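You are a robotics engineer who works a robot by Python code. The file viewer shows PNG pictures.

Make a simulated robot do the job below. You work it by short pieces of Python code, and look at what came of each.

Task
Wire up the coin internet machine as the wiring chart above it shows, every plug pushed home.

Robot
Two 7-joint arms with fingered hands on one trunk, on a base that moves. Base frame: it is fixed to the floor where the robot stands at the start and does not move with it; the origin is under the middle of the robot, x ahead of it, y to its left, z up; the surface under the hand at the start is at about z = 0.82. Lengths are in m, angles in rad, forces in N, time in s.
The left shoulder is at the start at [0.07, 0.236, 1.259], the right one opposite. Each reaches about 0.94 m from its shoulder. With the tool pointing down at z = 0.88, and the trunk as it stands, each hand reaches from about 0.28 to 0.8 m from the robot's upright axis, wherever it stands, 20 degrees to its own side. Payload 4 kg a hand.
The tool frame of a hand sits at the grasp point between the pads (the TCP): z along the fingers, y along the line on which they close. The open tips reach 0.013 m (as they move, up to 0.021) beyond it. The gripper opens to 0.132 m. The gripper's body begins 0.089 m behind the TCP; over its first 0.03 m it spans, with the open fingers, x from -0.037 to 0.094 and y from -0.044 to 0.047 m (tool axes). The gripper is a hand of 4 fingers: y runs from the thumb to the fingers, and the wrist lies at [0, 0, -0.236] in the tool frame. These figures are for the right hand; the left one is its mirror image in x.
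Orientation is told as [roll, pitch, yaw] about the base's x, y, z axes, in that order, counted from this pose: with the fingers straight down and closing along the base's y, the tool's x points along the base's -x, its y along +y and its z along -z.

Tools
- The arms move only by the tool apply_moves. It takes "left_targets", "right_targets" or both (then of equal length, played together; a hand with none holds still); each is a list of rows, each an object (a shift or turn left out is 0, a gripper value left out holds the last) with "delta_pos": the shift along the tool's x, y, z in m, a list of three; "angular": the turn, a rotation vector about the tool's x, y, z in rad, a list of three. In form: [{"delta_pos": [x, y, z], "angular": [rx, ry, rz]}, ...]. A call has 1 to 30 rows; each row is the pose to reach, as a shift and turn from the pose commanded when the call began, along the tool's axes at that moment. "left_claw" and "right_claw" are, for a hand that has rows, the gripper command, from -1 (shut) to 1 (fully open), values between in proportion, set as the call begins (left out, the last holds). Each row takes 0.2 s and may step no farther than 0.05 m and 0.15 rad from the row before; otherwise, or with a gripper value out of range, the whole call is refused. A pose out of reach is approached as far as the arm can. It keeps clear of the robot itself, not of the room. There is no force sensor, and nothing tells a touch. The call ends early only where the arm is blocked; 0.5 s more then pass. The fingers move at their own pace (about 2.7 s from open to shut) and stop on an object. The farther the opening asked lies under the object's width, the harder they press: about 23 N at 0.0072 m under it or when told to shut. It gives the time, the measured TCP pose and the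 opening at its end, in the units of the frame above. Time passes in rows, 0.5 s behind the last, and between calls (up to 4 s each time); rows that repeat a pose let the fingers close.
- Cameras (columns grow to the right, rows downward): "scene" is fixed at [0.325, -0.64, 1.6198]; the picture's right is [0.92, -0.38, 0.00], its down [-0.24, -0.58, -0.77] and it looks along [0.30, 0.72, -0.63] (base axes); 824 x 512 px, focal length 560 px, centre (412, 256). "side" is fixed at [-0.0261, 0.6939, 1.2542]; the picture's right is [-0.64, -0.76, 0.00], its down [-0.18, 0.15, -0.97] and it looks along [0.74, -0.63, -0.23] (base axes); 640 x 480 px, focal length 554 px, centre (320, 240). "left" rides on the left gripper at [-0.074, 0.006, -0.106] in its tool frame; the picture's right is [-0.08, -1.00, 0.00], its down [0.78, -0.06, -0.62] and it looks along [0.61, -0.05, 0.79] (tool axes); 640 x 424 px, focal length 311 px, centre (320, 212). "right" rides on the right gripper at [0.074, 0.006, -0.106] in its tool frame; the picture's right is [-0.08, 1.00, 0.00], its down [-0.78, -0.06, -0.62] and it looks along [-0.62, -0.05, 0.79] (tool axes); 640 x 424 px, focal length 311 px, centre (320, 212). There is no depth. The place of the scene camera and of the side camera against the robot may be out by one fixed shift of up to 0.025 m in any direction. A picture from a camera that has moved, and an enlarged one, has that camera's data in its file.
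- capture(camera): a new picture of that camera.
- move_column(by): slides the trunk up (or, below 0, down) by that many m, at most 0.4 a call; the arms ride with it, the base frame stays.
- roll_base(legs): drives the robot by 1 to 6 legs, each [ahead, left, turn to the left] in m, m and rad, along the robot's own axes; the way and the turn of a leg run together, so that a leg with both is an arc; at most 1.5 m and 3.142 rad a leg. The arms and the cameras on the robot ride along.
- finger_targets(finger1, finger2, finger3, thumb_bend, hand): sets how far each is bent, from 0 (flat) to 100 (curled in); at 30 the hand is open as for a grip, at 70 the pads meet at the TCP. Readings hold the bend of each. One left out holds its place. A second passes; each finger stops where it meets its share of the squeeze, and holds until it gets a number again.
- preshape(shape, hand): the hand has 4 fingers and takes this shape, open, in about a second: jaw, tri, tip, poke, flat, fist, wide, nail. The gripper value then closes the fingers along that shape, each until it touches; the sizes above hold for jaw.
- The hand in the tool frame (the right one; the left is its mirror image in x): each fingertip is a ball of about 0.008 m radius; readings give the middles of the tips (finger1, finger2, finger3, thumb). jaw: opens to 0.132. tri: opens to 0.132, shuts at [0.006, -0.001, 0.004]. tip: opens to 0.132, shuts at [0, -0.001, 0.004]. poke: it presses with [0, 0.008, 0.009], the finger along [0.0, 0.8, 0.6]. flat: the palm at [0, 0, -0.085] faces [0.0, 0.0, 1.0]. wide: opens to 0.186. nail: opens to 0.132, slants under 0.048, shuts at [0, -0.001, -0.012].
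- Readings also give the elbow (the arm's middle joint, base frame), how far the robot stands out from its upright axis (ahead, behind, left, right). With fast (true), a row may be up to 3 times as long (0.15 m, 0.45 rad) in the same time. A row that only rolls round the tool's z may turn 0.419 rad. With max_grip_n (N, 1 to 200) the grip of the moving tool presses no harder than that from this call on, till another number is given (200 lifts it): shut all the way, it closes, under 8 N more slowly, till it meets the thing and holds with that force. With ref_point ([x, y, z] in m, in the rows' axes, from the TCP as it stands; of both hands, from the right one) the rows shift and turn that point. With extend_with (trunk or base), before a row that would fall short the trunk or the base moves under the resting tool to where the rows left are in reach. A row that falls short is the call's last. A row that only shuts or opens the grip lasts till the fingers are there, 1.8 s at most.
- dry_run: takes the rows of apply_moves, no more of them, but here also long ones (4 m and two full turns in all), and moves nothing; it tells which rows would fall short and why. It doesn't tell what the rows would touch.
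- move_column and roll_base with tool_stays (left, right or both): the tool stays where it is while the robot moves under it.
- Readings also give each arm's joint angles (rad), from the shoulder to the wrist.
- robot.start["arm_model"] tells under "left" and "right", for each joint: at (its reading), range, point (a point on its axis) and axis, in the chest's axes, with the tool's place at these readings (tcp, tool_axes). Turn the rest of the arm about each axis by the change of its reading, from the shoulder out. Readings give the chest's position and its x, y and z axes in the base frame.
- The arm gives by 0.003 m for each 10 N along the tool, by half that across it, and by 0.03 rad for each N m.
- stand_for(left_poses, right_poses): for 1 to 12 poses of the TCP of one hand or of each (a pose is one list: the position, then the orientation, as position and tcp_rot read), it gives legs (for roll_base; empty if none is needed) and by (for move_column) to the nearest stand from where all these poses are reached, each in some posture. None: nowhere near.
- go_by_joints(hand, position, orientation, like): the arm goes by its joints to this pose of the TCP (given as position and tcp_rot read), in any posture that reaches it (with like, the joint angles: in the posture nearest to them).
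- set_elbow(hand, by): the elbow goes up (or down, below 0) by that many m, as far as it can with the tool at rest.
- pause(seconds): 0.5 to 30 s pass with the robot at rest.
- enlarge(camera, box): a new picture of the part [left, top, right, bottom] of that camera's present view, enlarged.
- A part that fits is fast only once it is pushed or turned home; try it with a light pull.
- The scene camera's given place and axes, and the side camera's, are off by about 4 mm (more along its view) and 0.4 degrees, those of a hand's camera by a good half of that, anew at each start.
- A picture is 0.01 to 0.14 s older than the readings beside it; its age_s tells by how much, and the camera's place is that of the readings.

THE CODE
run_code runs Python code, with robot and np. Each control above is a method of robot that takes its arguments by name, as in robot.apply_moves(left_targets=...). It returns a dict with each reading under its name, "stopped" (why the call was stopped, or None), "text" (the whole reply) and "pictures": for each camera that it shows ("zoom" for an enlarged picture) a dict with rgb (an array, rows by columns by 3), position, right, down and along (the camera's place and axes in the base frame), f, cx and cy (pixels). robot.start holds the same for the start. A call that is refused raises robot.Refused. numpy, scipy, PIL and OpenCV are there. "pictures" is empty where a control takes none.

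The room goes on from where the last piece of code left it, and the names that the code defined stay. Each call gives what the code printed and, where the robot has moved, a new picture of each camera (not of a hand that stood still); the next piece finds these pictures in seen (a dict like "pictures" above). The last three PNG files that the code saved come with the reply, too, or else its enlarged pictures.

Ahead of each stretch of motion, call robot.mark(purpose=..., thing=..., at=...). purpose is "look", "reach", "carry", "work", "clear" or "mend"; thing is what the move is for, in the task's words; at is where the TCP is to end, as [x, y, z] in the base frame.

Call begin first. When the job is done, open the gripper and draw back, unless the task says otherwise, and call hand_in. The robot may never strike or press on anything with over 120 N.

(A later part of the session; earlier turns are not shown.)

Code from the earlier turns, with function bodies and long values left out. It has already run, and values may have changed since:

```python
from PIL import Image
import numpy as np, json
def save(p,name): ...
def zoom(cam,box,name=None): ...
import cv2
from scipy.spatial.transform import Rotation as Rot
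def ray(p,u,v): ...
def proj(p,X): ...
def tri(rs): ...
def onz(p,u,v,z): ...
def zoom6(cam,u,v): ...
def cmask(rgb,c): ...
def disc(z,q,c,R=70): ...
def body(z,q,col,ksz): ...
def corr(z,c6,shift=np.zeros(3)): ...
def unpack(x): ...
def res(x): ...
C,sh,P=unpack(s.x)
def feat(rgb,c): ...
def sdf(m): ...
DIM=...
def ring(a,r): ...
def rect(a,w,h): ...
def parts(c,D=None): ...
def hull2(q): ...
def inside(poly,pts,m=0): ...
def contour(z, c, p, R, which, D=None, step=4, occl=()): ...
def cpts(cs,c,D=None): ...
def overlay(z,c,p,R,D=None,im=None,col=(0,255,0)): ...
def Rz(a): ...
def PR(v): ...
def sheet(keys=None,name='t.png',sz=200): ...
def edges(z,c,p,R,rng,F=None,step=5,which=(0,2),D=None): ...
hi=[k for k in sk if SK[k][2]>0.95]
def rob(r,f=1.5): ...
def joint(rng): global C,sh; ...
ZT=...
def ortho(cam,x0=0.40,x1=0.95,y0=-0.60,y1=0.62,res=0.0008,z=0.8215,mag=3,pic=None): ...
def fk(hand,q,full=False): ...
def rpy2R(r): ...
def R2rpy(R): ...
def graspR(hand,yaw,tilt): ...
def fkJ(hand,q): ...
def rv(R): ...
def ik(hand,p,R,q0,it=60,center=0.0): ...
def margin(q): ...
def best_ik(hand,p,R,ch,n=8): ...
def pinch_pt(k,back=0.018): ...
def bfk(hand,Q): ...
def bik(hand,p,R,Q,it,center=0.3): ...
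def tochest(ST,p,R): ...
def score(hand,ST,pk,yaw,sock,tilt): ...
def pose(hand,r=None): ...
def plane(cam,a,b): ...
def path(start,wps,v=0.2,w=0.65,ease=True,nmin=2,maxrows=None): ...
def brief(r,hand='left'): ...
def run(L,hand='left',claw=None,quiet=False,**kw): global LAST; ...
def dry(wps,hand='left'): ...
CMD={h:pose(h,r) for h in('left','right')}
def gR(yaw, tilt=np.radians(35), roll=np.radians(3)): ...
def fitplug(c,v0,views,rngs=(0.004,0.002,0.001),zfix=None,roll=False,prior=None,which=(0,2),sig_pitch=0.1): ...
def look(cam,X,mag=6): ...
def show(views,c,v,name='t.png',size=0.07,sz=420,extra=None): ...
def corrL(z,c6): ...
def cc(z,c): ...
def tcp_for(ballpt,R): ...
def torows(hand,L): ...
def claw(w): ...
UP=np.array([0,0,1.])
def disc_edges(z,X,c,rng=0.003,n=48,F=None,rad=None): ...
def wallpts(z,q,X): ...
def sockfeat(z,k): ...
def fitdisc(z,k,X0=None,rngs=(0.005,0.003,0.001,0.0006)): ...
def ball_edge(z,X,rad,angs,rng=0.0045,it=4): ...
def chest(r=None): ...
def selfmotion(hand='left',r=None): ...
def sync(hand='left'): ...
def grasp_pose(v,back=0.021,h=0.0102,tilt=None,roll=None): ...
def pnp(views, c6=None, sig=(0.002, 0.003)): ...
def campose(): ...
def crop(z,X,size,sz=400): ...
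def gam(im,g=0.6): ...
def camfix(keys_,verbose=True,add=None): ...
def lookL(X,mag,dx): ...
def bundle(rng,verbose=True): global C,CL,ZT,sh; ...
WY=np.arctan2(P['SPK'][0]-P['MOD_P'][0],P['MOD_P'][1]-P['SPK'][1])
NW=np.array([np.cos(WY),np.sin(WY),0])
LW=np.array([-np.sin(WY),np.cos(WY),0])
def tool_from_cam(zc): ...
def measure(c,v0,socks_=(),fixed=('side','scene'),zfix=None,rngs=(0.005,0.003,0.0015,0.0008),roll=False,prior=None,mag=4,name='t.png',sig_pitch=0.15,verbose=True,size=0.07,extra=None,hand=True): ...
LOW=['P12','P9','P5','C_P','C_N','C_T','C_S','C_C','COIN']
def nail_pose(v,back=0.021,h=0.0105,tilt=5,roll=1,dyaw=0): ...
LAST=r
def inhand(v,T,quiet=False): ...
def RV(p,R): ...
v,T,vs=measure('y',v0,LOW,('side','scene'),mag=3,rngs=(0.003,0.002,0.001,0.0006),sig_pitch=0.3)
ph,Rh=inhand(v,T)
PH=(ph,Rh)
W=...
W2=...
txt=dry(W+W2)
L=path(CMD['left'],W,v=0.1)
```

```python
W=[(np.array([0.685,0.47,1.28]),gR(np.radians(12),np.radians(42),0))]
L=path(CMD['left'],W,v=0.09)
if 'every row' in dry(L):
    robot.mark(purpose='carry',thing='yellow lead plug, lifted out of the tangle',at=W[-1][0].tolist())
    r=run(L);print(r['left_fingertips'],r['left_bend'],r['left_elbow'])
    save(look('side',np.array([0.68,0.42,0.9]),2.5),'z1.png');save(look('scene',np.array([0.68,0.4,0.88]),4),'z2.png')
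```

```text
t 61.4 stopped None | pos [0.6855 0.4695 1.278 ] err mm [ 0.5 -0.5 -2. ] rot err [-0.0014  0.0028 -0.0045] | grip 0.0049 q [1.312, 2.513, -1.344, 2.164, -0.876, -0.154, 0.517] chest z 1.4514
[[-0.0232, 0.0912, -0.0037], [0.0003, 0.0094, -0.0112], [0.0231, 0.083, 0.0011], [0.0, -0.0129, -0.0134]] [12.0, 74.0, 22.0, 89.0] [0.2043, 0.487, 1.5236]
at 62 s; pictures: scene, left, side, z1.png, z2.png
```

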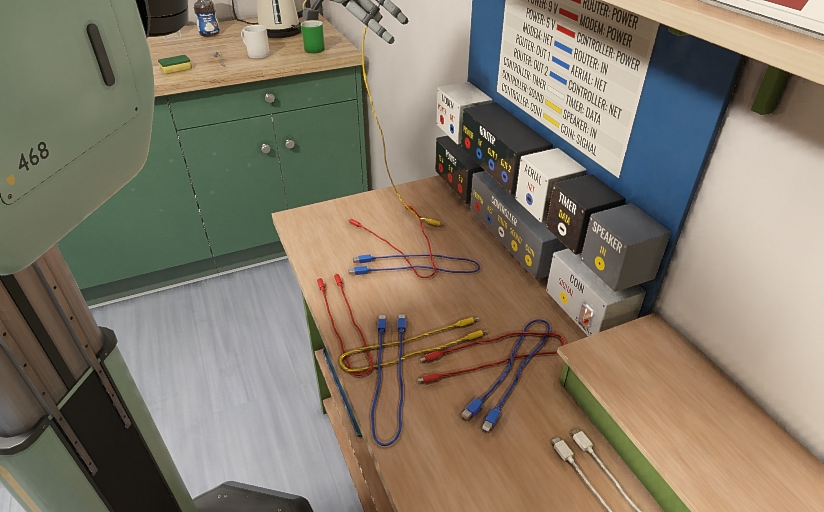

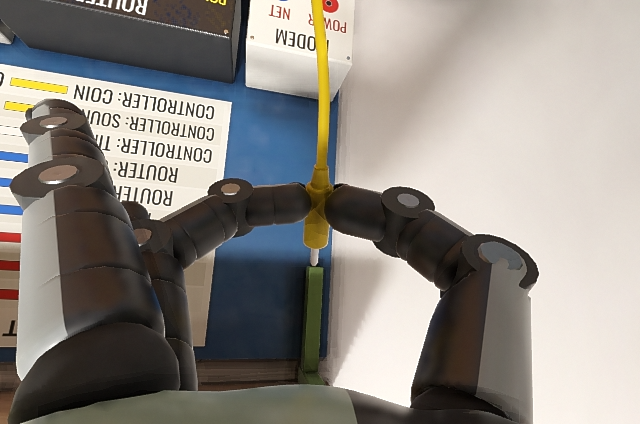

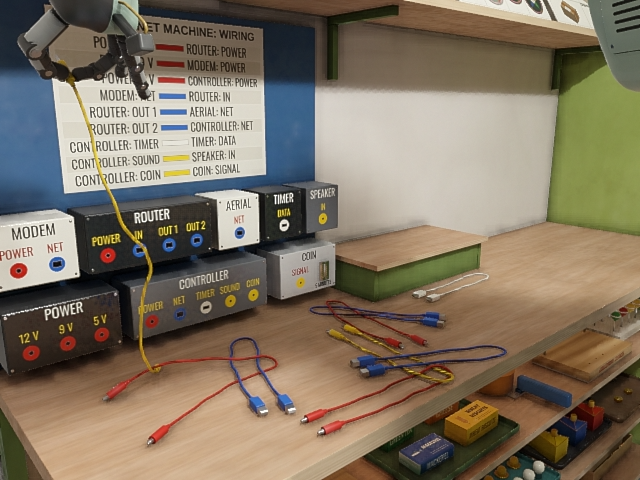

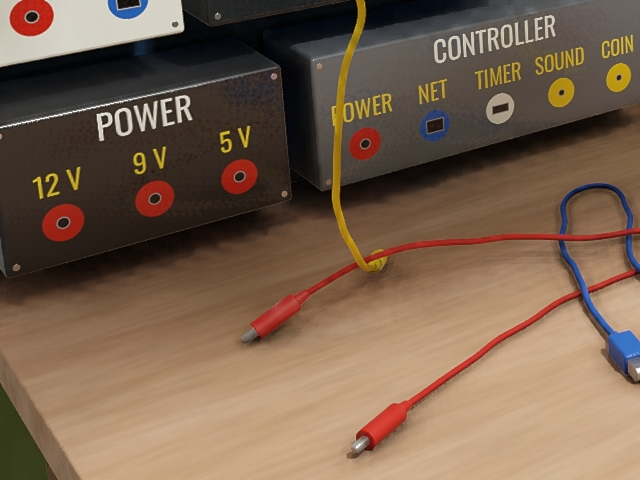

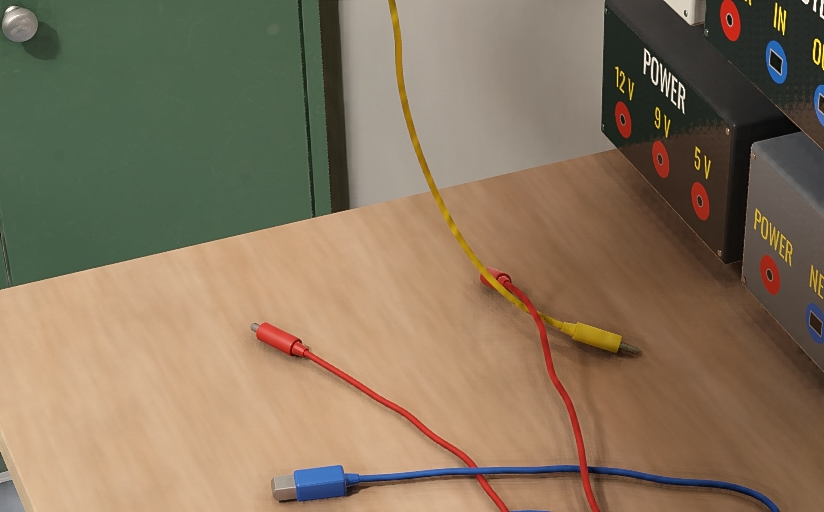

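```python
W=[(np.array([0.635,0.46,1.355]),gR(np.radians(10),np.radians(52),0))]
L=path(CMD['left'],W,v=0.08);txt=dry(L);print(txt)
if 'every row' in txt:
    robot.mark(purpose='carry',thing='yellow lead plug, lifted out of the tangle',at=W[-1][0].tolist())
    r=run(L);print(r['left_fingertips'],r['left_bend'],r['left_elbow'])
    save(look('side',np.array([0.68,0.42,0.9]),2.5),'z1.png');save(look('scene',np.array([0.68,0.4,0.88]),4),'z2.png')
```

```text
every row is in reach
left fingertips at the last pose, as now bent (base frame): [[0.634, 0.369, 1.338], [0.628, 0.451, 1.361], [0.664, 0.382, 1.372], [0.623, 0.472, 1.362]]
t 63.9 stopped None | pos [0.6346 0.461  1.3543] err mm [-0.4  1.  -0.7] rot err [-0.0008 -0.0026 -0.0025] | grip 0.0049 q [1.946, 2.569, -1.105, 2.314, -1.449, -0.183, 0.382] chest z 1.4519
[[-0.0232, 0.0912, -0.0037], [0.0003, 0.0094, -0.0112], [0.0231, 0.083, 0.0011], [0.0, -0.0129, -0.0134]] [12.0, 74.0, 22.0, 89.0] [0.1844, 0.4782, 1.3652]
at 64 s; pictures: scene, left, side, z1.png, z2.png
```

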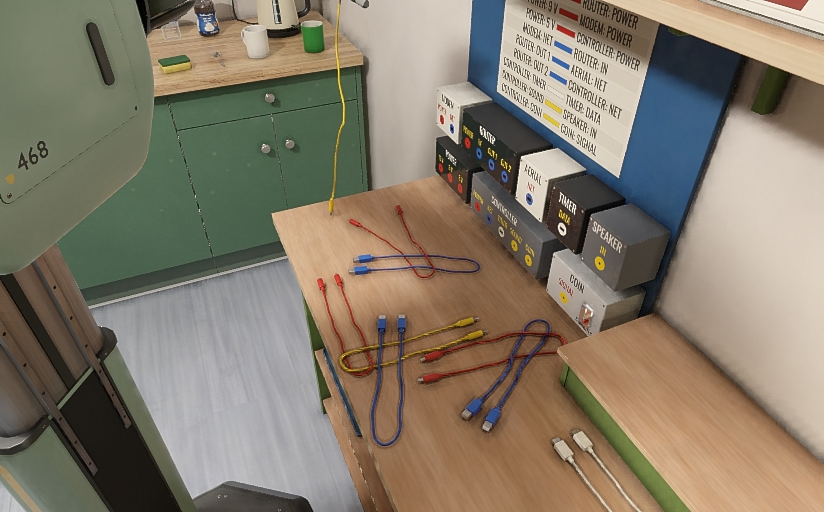

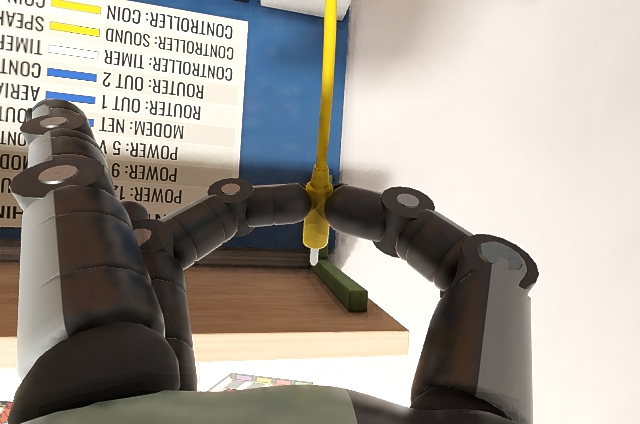

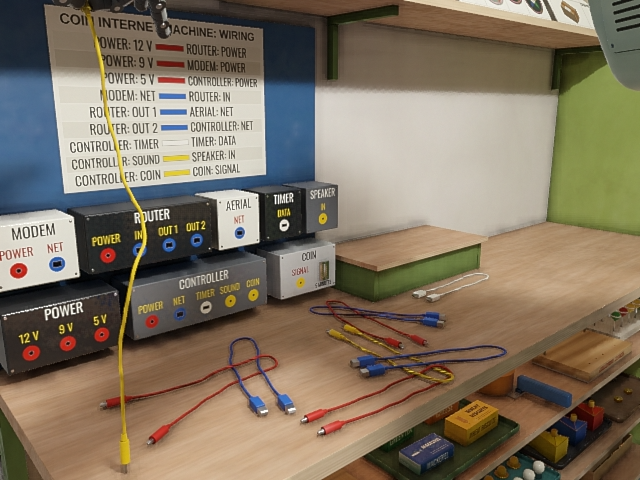

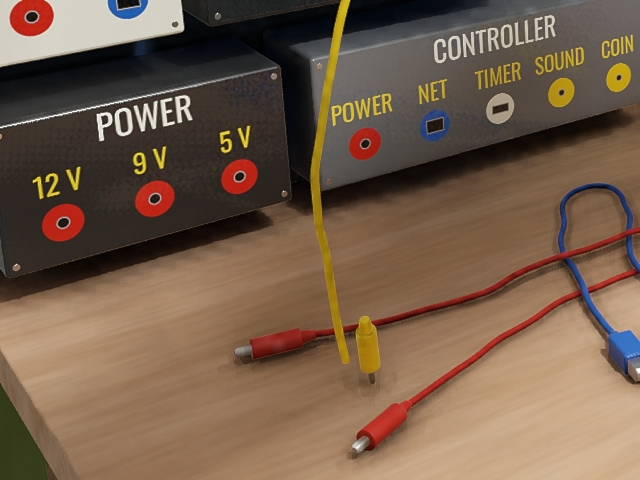

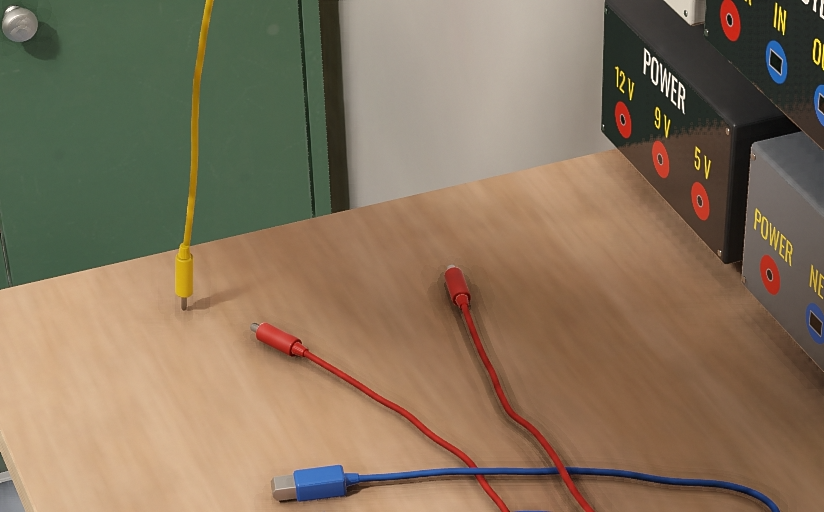

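```python
def FULL(cam): return cc(robot.capture(camera=cam)['pictures'][cam],cam)
fs,fd=FULL('scene'),FULL('side')
print('R1b',tri([ray(fs,355,222),ray(fd,158,434)]),'R1a',tri([ray(fs,399,210),ray(fd,112,402)]))
print('Y tip',tri([ray(fs,332,214),ray(fd,125,472)]))
def topmap(x0=0.42,x1=0.90,y0=-0.35,y1=0.58,res=0.0007,name='map.png',cams_=('scene','side')):
    Image.fromarray(np.vstack([ortho(c_,x0,x1,y0,y1,res,z=ZT+0.003) for c_ in cams_])).save(name)
Image.fromarray(np.hstack([fd['rgb'][:, :400],np.pad(fs['rgb'][100:350,250:560],((0,230),(0,0),(0,0)))])).save('t.png')
```

```text
R1b (array([0.6006, 0.4264, 0.8269]), [np.float64(0.0003417200480342595), np.float64(0.0003417200480343297)]) R1a (array([0.7221, 0.442 , 0.8236]), [np.float64(0.002247016861294477), np.float64(0.0022470168612945167)])
Y tip (array([0.5594, 0.4874, 0.8217]), [np.float64(0.0010269301864325672), np.float64(0.001026930186432689)])
at 65 s; pictures: t.png
```

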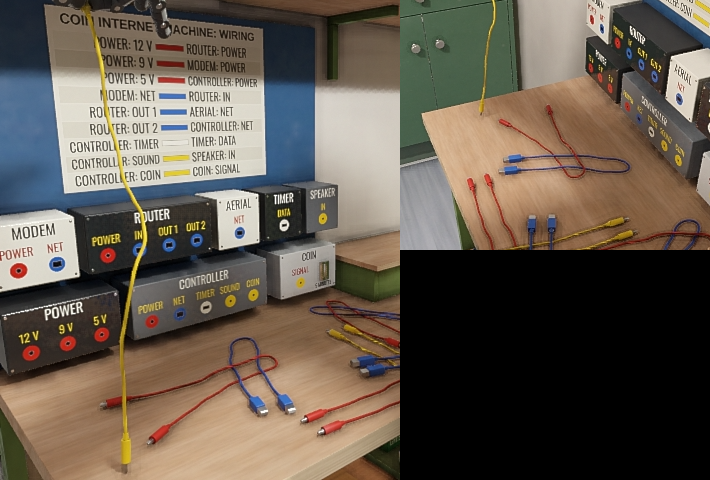

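```python
def insR(alpha,beta,roll=0): return gR(WY-np.radians(beta),np.radians(alpha),np.radians(roll))
def tip_in_hand(c,PH): return PH[0]+PH[1][:,0]*DIM[c][3]
def pre_pose(c,PH,k,gap,alpha,beta,roll=0):
    R=insR(alpha,beta,roll);a=R@PH[1][:,0]
    return P[k]-a*gap/(a@NW)-R@tip_in_hand(c,PH),R
PRE=pre_pose('y',PH,'C_C',0.010,10,3,3)
W=[(np.array([0.628,0.375,1.35]),gR(np.radians(5),np.radians(50),0)),(np.array([0.64,0.28,1.2]),gR(0,np.radians(36),0)),(np.array([0.72,0.17,1.0]),gR(0,np.radians(20),0)),(PRE[0]+[-0.035,0.01,0.02],insR(11,3,3)),PRE]
L=path(CMD['left'],W,v=0.135);txt=dry(L[:30]);print(len(L),txt,dry(W))
if 'every row' in txt:
    robot.mark(purpose='carry',thing='yellow lead plug to CONTROLLER: COIN',at=PRE[0].tolist())
    r=run(L);print(r['left_fingertips'],r['left_bend'],r['left_elbow'])
    Tn=CMD['left'];v0=RV(Tn[0]+Tn[1]@PH[0],Tn[1]@PH[1]);v0[5]=0
    v,T,vs=measure('y',v0,LOW,('side','scene'),mag=3,rngs=(0.003,0.002,0.001,0.0006),sig_pitch=0.3);inhand(v,T)
```

```text
29 left hand would fall short: row 5, 6, 7, 8, 9, 10, 11, 12, 13, 14, 15 (row 5: joint 4, 5 at its end (1 is at the shoulder); short by 0.021 m and 0.035 rad; another posture of the arm reaches the last pose; with extend_with the robot looks for a place from which the rows are in reach)
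left fingertips at the last pose, as now bent (base frame): [[0.807, 0.003, 0.865], [0.831, 0.085, 0.873], [0.853, 0.01, 0.869], [0.831, 0.107, 0.874]] left hand would fall short: row 1, 2, 3 (row 1: joint 2, 4 at its end (1 is at the shoulder); short by 0.007 m and 0.0 rad; another posture of the arm reaches the last pose; with extend_with the robot looks for a place from which the rows are in reach)
left fingertips at the last pose, as now bent (base frame): [[0.807, 0.003, 0.865], [0.831, 0.085, 0.873], [0.853, 0.01, 0.869], [0.831, 0.107, 0.874]]
at 65 s; pictures: scene, side
```

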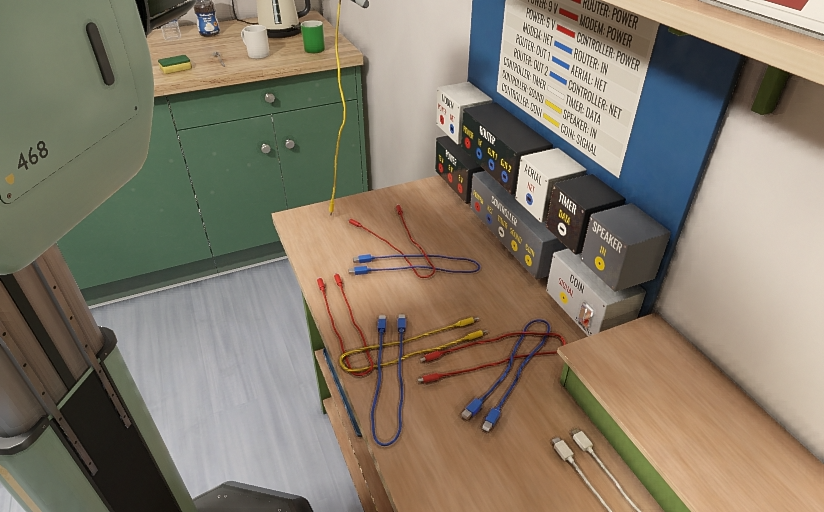

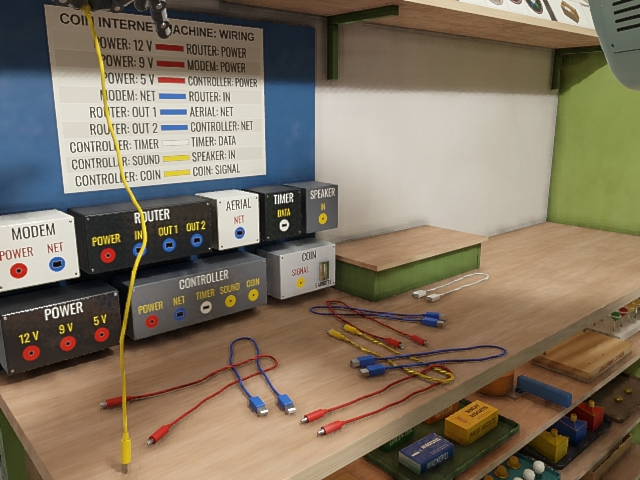

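```python
tail=[(PRE[0]+[-0.035,0.01,0.02],insR(11,3,3)),PRE]
cands=[]
for yw,t1,x1,x2,x3 in((-25,48,0.63,0.66,0.74),(-35,45,0.625,0.66,0.74),(-15,42,0.64,0.68,0.75),(-30,40,0.63,0.67,0.75)):
    W=[(np.array([x1,0.36,1.345]),gR(np.radians(yw),np.radians(t1),0)),(np.array([x2,0.27,1.19]),gR(np.radians(yw),np.radians(30),0)),(np.array([x3,0.17,1.0]),gR(np.radians(yw/2),np.radians(18),0))]+tail
    L=path(CMD['left'],W,v=0.14);txt=dry(L[:30]);print(len(L),txt.split('\n')[0]);cands.append((L,txt))
```

```text
29 every row is in reach
30 left hand would fall short: row 2 (row 2: joint 2, 5 at its end (1 is at the shoulder); short by 0.007 m and 0.052 rad; another posture of the arm reaches the last pose; with extend_with the robot looks for a place from which the rows are in reach)
27 every row is in reach
29 every row is in reach
at 65 s; pictures: scene, side
```

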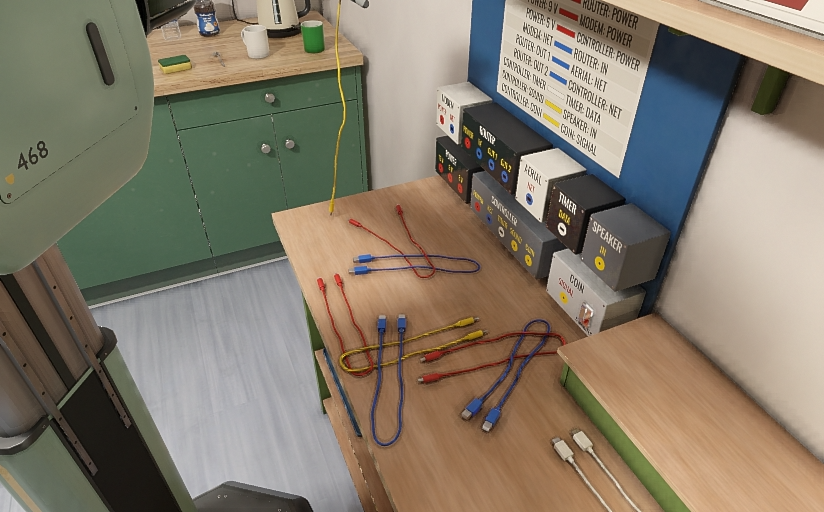

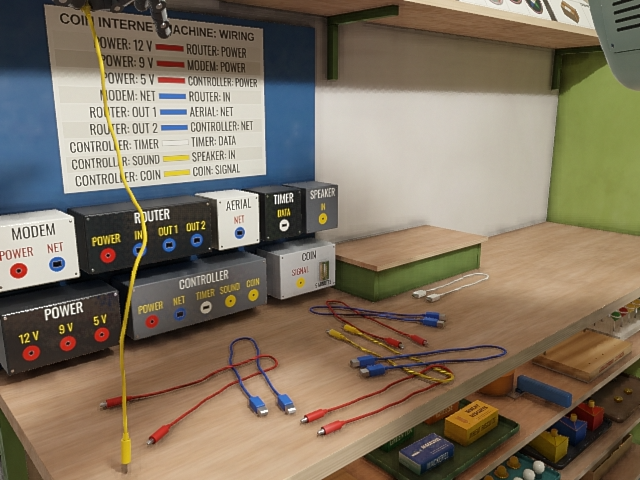

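```python
W=[(np.array([0.63,0.34,1.357]),gR(np.radians(-27),np.radians(48),0)),(np.array([0.66,0.26,1.19]),gR(np.radians(-25),np.radians(30),0)),(np.array([0.74,0.17,1.0]),gR(np.radians(-12),np.radians(18),0))]+tail
L=path(CMD['left'],W,v=0.145);txt=dry(L[:30]);print(len(L),txt.split('\n')[0])
if 'every row' not in txt: L=cands[0][0];print('using the tested variant')
robot.mark(purpose='carry',thing='yellow lead plug to CONTROLLER: COIN',at=PRE[0].tolist())
r=run(L);print(r['left_fingertips'],r['left_bend'],r['left_elbow'])
Tn=CMD['left'];v0=RV(Tn[0]+Tn[1]@PH[0],Tn[1]@PH[1]);v0[5]=0
v,T,vs=measure('y',v0,LOW,('side','scene'),mag=3,rngs=(0.003,0.002,0.001,0.0006),sig_pitch=0.3);inhand(v,T)
```

```text
28 every row is in reach
t 71.5 stopped None | pos [0.831  0.0928 0.8624] err mm [-1.6 -0.   0.4] rot err [-0.0009 -0.0047 -0.0051] | grip 0.0049 q [1.227, 0.916, -2.023, 1.112, -0.667, 0.002, 0.873] chest z 1.4509
[[-0.0232, 0.0912, -0.0037], [0.0003, 0.0094, -0.0112], [0.0231, 0.083, 0.0011], [0.0, -0.0129, -0.0134]] [12.0, 74.0, 22.0, 89.0] [0.6073, 0.243, 1.3547]
plug [0.8547 0.0939 0.8706] [ -1.4 -10.4  -0. ] [('left', 93, 0.08), ('side', 24, 0.14), ('scene', 5, 0.12)] sockets ['C_T', 'C_S', 'C_C']
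tcp [0.8321 0.0926 0.8621] vs cmd mm [-0.5 -0.2  0.1] [-0.0019 -0.0057 -0.0062]
in hand: shoulder [23.7 -1.7 -4.4] axis at pinch (y,z) mm [-1.6 -4.4] nose-down -0.1 yaw(to fingers) -0.1
at 71 s; pictures: scene, left, side, t.png
```

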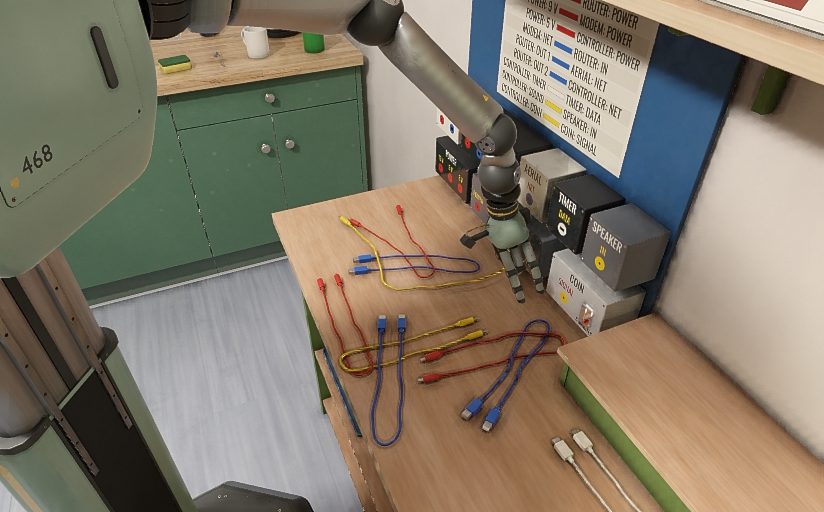

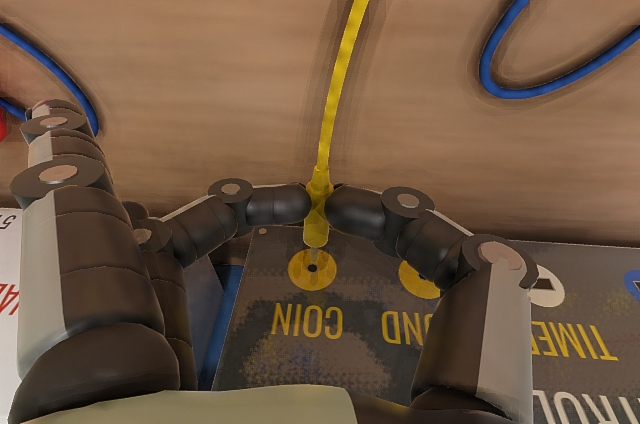

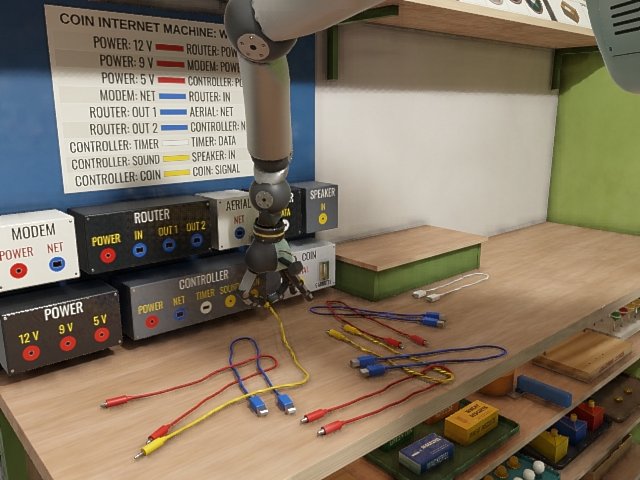

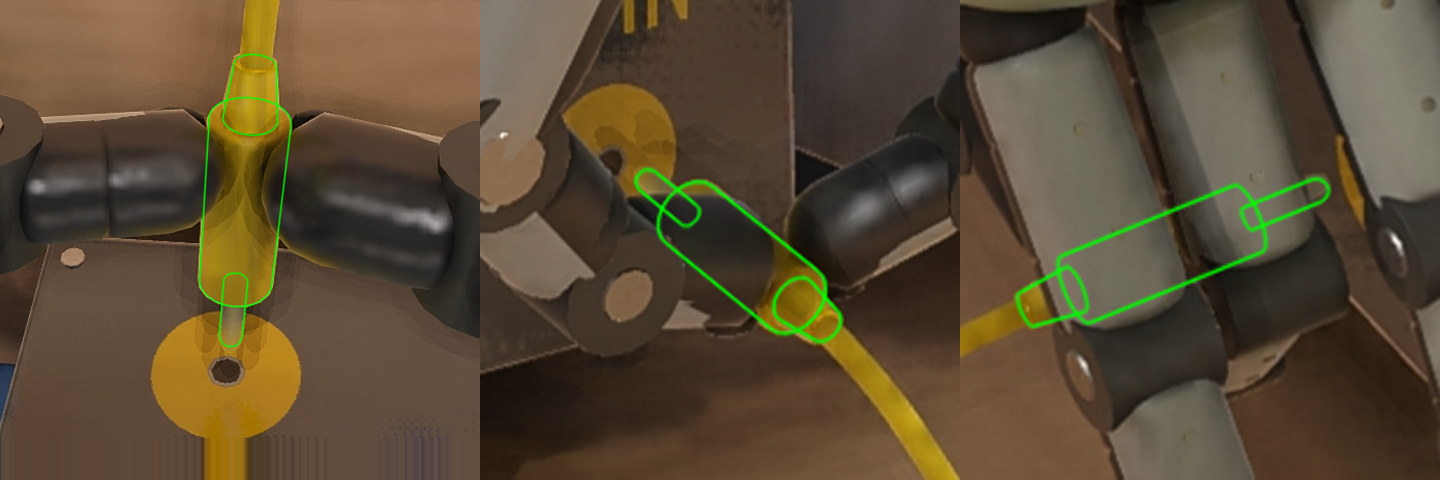

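```python
def tipview(c,v,k,vs,name='z1.png',size=0.035,sz=600,lines=True,g=0.65):
    p,R=PR(v);tip=p+R[:,0]*DIM[c][3];tl=[]
    for z in vs:
        if z['cam']=='left':
            raw=look('left',(tip+P[k])/2,6)['raw'];z=dict(z);z.update({a:raw[a] for a in('rgb','f','cx','cy')})
        q=proj(z,(tip+P[k])/2-R[:,0]*0.004);s=size*z['f']/((p-z['position'])@z['along']);sc_=sz/s
        M=np.array([[sc_,0,sz/2-q[0]*sc_+0.5*sc_-0.5],[0,sc_,sz/2-q[1]*sc_+0.5*sc_-0.5]])
        zz=dict(z);zz['rgb']=gam(cv2.warpAffine(z['rgb'],M,(sz,sz),flags=cv2.INTER_CUBIC),g);zz['f']=z['f']*sc_;zz['cx']=(z['cx']-q[0])*sc_+sz/2;zz['cy']=(z['cy']-q[1])*sc_+sz/2
        im=overlay(zz,c,p,R)
        for X,col in((P[k],(255,0,0)),(tip,(0,255,255))):
            w=proj(zz,X);cv2.drawMarker(im,(int(w[0]),int(w[1])),col,0,9,1)
        tl.append(np.vstack([zz['rgb'],im]) if lines else im);TV[z['cam']]=zz
    Image.fromarray(np.hstack(tl)).save(name)
TV={}
def rel(c,v,k,quiet=False):
    p,R=PR(v);a=R[:,0];tip=p+a*DIM[c][3];d=tip-P[k];gap=-(d@NW);hit=d+a*gap/(a@NW)
    if not quiet: print('tip gap %.1f  tip off (left,up) %.2f %.2f | axis hits wall at (left,up) %.2f %.2f | shoulder gap %.1f | nose-up %.1f left %.1f roll %.1f'%(gap*1e3,d@LW*1e3,d[2]*1e3,hit@LW*1e3,hit[2]*1e3,-((p-P[k])@NW)*1e3,-np.degrees(v[4]),np.degrees(v[3]-WY),np.degrees(v[5])))
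    return gap,hit
rel('y',v,'C_C');tipview('y',v,'C_C',vs[:2])
```

```text
tip gap 9.4  tip off (left,up) 0.60 0.69 | axis hits wall at (left,up) 0.16 2.43 | shoulder gap 22.2 | nose-up 10.4 left -2.7 roll -0.0
at 71 s; pictures: z1.png
```

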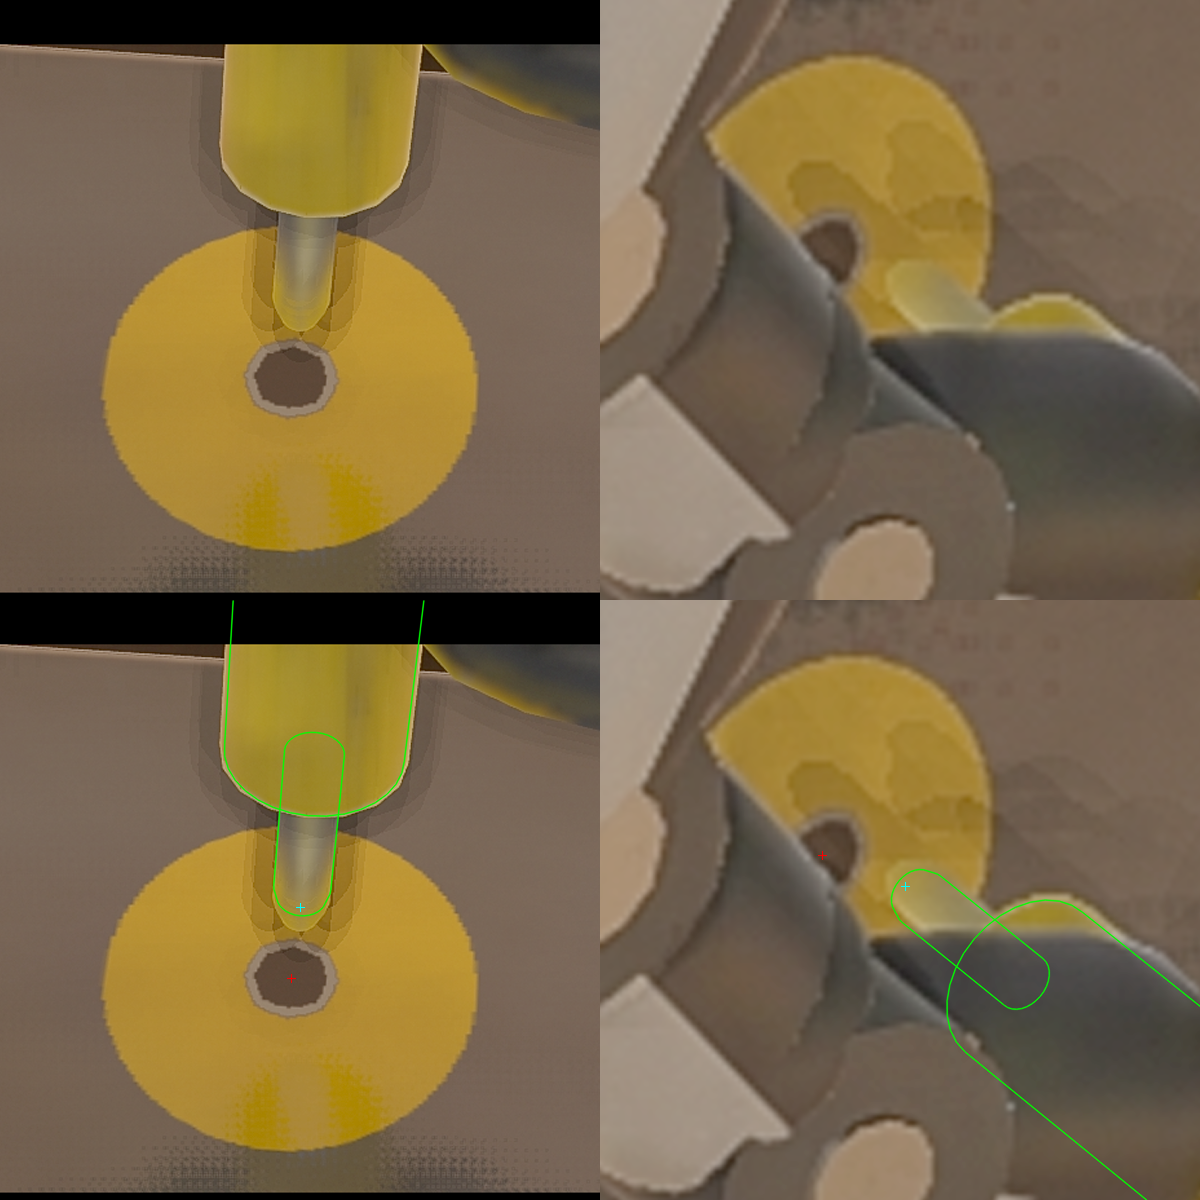

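```python
DIM['y'][3]=0.014
CMD['left']=T;PH=inhand(v,T)
def entry_pose(c,PH,k,gap,R,aim=(0,0)):
    a=R@PH[1][:,0]
    return P[k]+aim[0]*LW+aim[1]*UP-a*gap/(a@NW)-R@tip_in_hand(c,PH),R
R=T[1]
E=[entry_pose('y',PH,'C_C',g_,R,(0,a_)) for g_,a_ in((0.006,0.0012),(0.0035,0.0003),(0.0015,0.0),(-0.0005,-0.0001),(-0.0025,-0.0002),(-0.0045,-0.0003),(-0.006,-0.0004))]
robot.mark(purpose='work',thing='yellow plug into CONTROLLER: COIN',at=E[-1][0].tolist())
r=run(E);print(r['left_fingertips'],r['left_bend'])
def remeasure(c,k,PH,fixed=('side',),socks_=None,roll=False,name='z1.png',mag=3,**kw):
    Tn=CMD['left'];v0=RV(Tn[0]+Tn[1]@PH[0],Tn[1]@PH[1])
    if c in'ry': v0[5]=0
    v,T,vs=measure(c,v0,LOW+hi if socks_ is None else socks_,fixed,mag=mag,rngs=(0.003,0.002,0.001,0.0006),sig_pitch=0.3,roll=roll,name=None,**kw)
    PH=inhand(v,T);rel(c,v,k);tipview(c,v,k,vs,name,size=0.05,sz=500);return v,T,PH
v,T,PH2=remeasure('y','C_C',PH,socks_=['C_T','C_S'])
```

```text
in hand: shoulder [23.7 -1.7 -4.4] axis at pinch (y,z) mm [-1.6 -4.4] nose-down -0.1 yaw(to fingers) -0.1
t 73.1 stopped None | pos [0.8449 0.0937 0.8594] err mm [-1.7  1.6 -2.6] rot err [ 0.001   0.002  -0.0019] | grip 0.0048 q [1.218, 0.878, -2.019, 1.023, -0.668, 0.052, 0.85] chest z 1.4489
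[[-0.0232, 0.0912, -0.0037], [0.0003, 0.0094, -0.0112], [0.0231, 0.083, 0.0011], [0.0, -0.0129, -0.0134]] [12.0, 74.0, 22.0, 89.0]
plug [0.8658 0.0939 0.8698] [ -2.1 -11.1   0. ] [('left', 97, 0.11), ('side', 23, 0.16)] sockets ['C_T']
tcp [0.8457 0.0928 0.8609] vs cmd mm [-0.9  0.7 -1.1] [-0.0003  0.0019 -0.0018]
in hand: shoulder [21.3 -1.3 -5.4] axis at pinch (y,z) mm [-1.5 -5.1] nose-down -0.9 yaw(to fingers) 0.5
tip gap -2.6  tip off (left,up) 0.06 0.25 | axis hits wall at (left,up) 0.21 -0.26 | shoulder gap 11.1 | nose-up 11.1 left -3.4 roll 0.0
at 73 s; pictures: scene, left, side, z1.png
```

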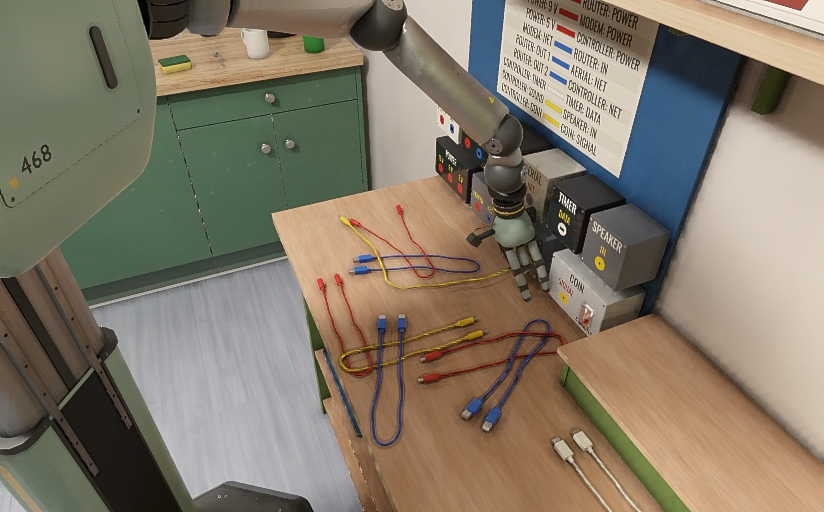

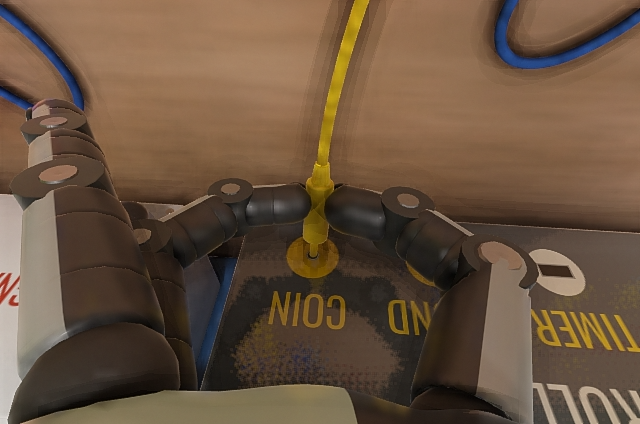

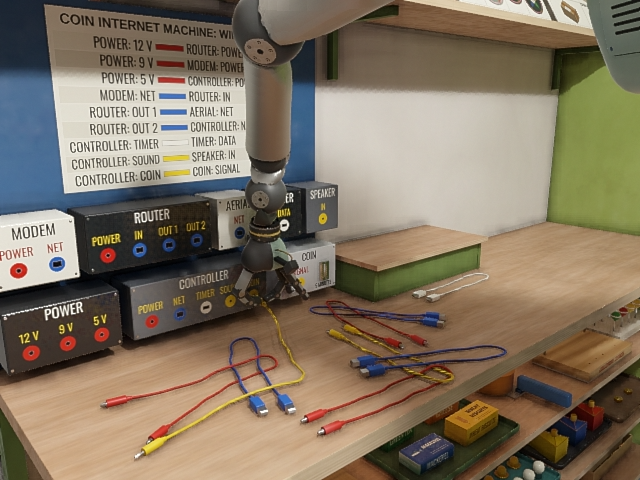

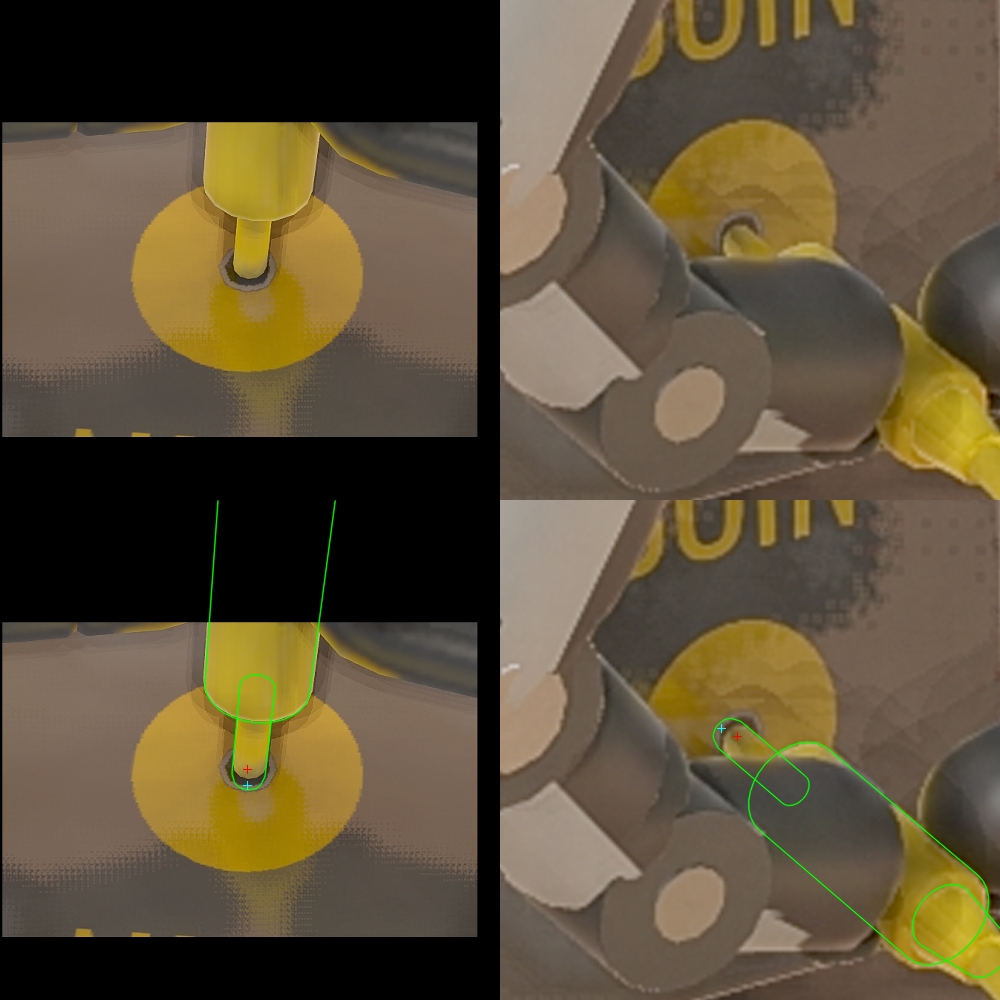

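```python
def pinch_local(PH):
    a=PH[1][:,0];return PH[0]-a*PH[0][0]/a[0]
def wallc(X,k): d=X-P[k];return np.array([d@NW,d@LW,d[2]])
def fromwall(w,k): return P[k]+w[0]*NW+w[1]*LW+w[2]*UP
def hand_spheres(tips):
    S=[]
    for t in(tips[0],tips[2]):
        t=np.array(t);b=np.array([t[0],0.035,-0.085])
        for u,rr in((0,0.008),(0.25,0.0105),(0.55,0.011),(1,0.011)): S.append((*(t+(b-t)*u),rr))
    for y in(-0.035,0,0.035):
        for z_ in(-0.099,-0.128): S.append((0.03,y,z_,0.01))
    S+=[(0,0,-0.16,0.037),(0,0,-0.236,0.047)]
    return np.array(S)
def clearance(Tp,k,tips=None):
    S=hand_spheres(LAST['left_fingertips'] if tips is None else tips);X=Tp[0]+S[:,:3]@Tp[1].T
    d=-((X-P[k])@NW)-S[:,3];return d.min(),int(d.argmin())
def swing(k,T,Ql,steps):
    """steps: (depth change, share of the way onto the axis, alpha, beta, roll); returns commanded poses"""
    w0=wallc(T[0]+T[1]@Ql,k);off=CMD['left'][0]-T[0];out=[]
    for dd,s,al,be,ro in steps:
        R=insR(al,be,ro);w=np.array([w0[0]+dd,w0[1]*(1-s),w0[2]*(1-s)])
        out.append((fromwall(w,k)-R@Ql+NW*(off@NW),R))
    return out
Ql=pinch_local(PH2);print('pinch',wallc(T[0]+T[1]@Ql,'C_C')*1000,'clear',clearance(T,'C_C'))
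E=swing('C_C',T,Ql,[(0.0000,0.2,10.7,3.2,3),(0.0,0.45,11.5,3.5,3),(0.0003,0.7,12.3,3.8,3),(0.001,0.9,13,4.1,3),(0.002,1.05,13.6,4.3,3),(0.003,1.08,14,4.5,3)])
# the commanded pose is off the true one by the tracking error: keep only its push along the axis
print([round(clearance(e,'C_C')[0]*1000,1) for e in E])
trk=CMD['left'][0]-T[0];trk=trk-NW*(trk@NW);E=[(p+trk,R) for p,R in E]
r=run(E);print(r['left_fingertips'],r['left_bend'])
PHg=(Ql+Rot.from_euler('y',-np.radians(12)).apply([0.0213,0,0]),Rot.from_euler('y',-np.radians(12)).as_matrix())
v,T,PH2=remeasure('y','C_C',PHg,socks_=['C_T','C_S'])
```

```text
pinch [-32.0146   2.09    -6.5476] clear (np.float64(0.005345541378104774), 4)
[np.float64(4.1), np.float64(4.5), np.float64(4.6), np.float64(4.4), np.float64(3.7), np.float64(3.0)]
t 74.8 stopped None | pos [0.8491 0.0917 0.8679] err mm [-0.8  1.8 -1.2] rot err [-0.0009  0.002   0.0092] | grip 0.0049 q [1.229, 0.918, -2.016, 1.107, -0.632, -0.044, 0.855] chest z 1.4488
[[-0.0232, 0.0912, -0.0037], [0.0003, 0.0094, -0.0112], [0.0231, 0.083, 0.0011], [-0.0002, -0.0137, -0.0117]] [12.0, 74.0, 22.0, 89.0]
plug [0.8674 0.0928 0.8724] [ 0.9 -1.1  0. ] [('left', 88, 0.11), ('side', 24, 0.2)] sockets ['C_T']
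tcp [0.8501 0.0906 0.8679] vs cmd mm [ 0.2  0.7 -1.2] [0.0001 0.0007 0.0086]
in hand: shoulder [17.8 -2.8 -0.4] axis at pinch (y,z) mm [-1.6 -4.4] nose-down 12.7 yaw(to fingers) -3.6
tip gap -4.5  tip off (left,up) -0.29 0.41 | axis hits wall at (left,up) -0.26 0.32 | shoulder gap 9.5 | nose-up 1.1 left -0.4 roll 0.0
at 75 s; pictures: scene, left, side, z1.png
```

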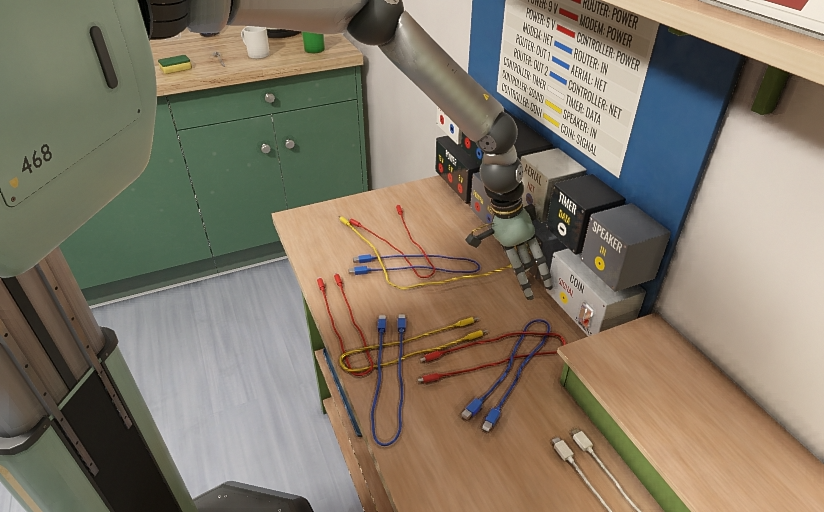

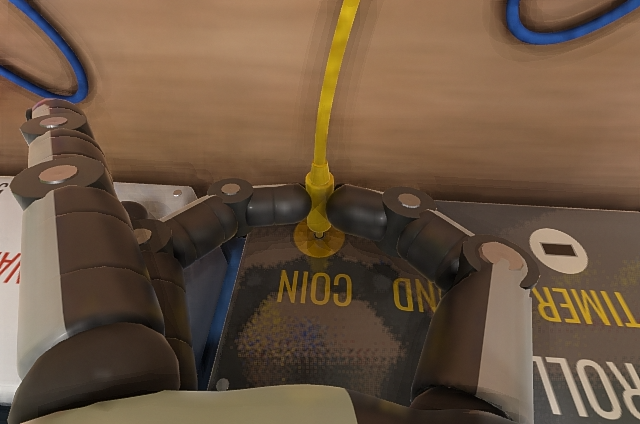

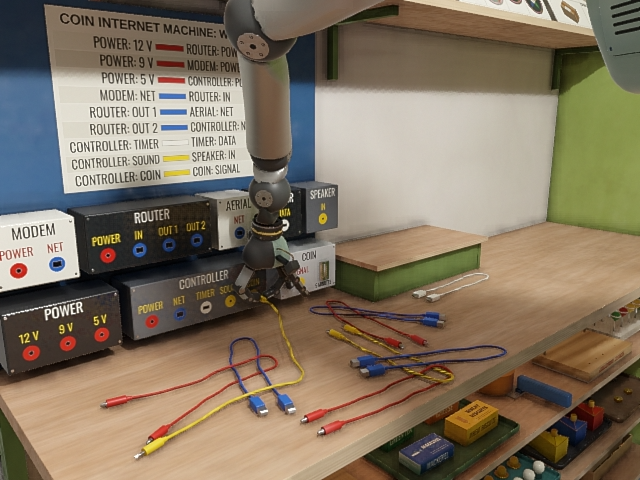

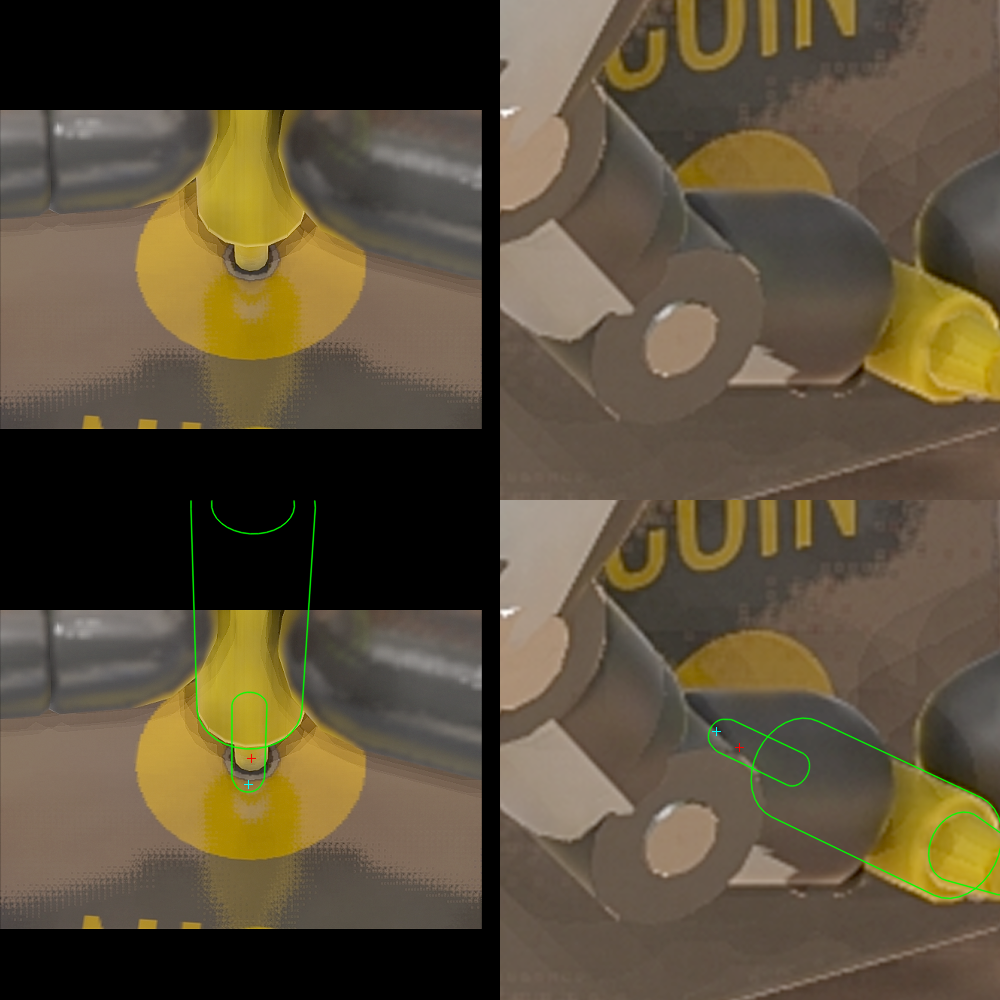

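```python
Ql=pinch_local(PH2);print('pinch',wallc(T[0]+T[1]@Ql,'C_C')*1000,'clear',clearance(T,'C_C'))
pc,Rc=CMD['left'];Qc=pc+Rc@Ql
E=[]
for s in(0.33,0.66,1.0):
    R=insR(14+2*s,4.5+1.5*s,3);E.append((Qc+NW*0.003*s+UP*0.0004*s-R@Ql,R))
print([round(clearance(e,'C_C')[0]*1000,1) for e in E])
r=run(E);print(r['left_fingertips'],r['left_bend'])
v,T,PH2=remeasure('y','C_C',PH2,socks_=['C_T','C_S'])
```

```text
pinch [-27.8403  -0.0662  -0.1966] clear (np.float64(0.0020584614007014036), 4)
[np.float64(2.7), np.float64(2.5), np.float64(2.2)]
t 75.9 stopped None | pos [0.8539 0.0918 0.868 ] err mm [ 0.9  1.9 -1.5] rot err [0.0026 0.0037 0.0103] | grip 0.0049 q [1.251, 0.925, -2.066, 1.133, -0.583, -0.061, 0.855] chest z 1.4479
[[-0.0232, 0.0912, -0.0037], [0.0003, 0.0094, -0.0112], [0.0231, 0.083, 0.0011], [-0.0002, -0.0137, -0.0117]] [12.0, 74.0, 22.0, 89.0]
plug [0.8709 0.0911 0.8726] [-4.9 -5.9  0. ] [('left', 51, 0.15), ('side', 17, 0.32)] sockets ['C_T']
tcp [0.8535 0.0912 0.868 ] vs cmd mm [ 0.5  1.3 -1.5] [0.0026 0.0027 0.01  ]
in hand: shoulder [18.  -0.9  0.3] axis at pinch (y,z) mm [-1.3 -2.9] nose-down 10.0 yaw(to fingers) 1.0
tip gap -7.8  tip off (left,up) -3.48 1.74 | axis hits wall at (left,up) -2.64 0.93 | shoulder gap 6.0 | nose-up 5.9 left -6.1 roll 0.0
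at 76 s; pictures: scene, left, side, z1.png
```

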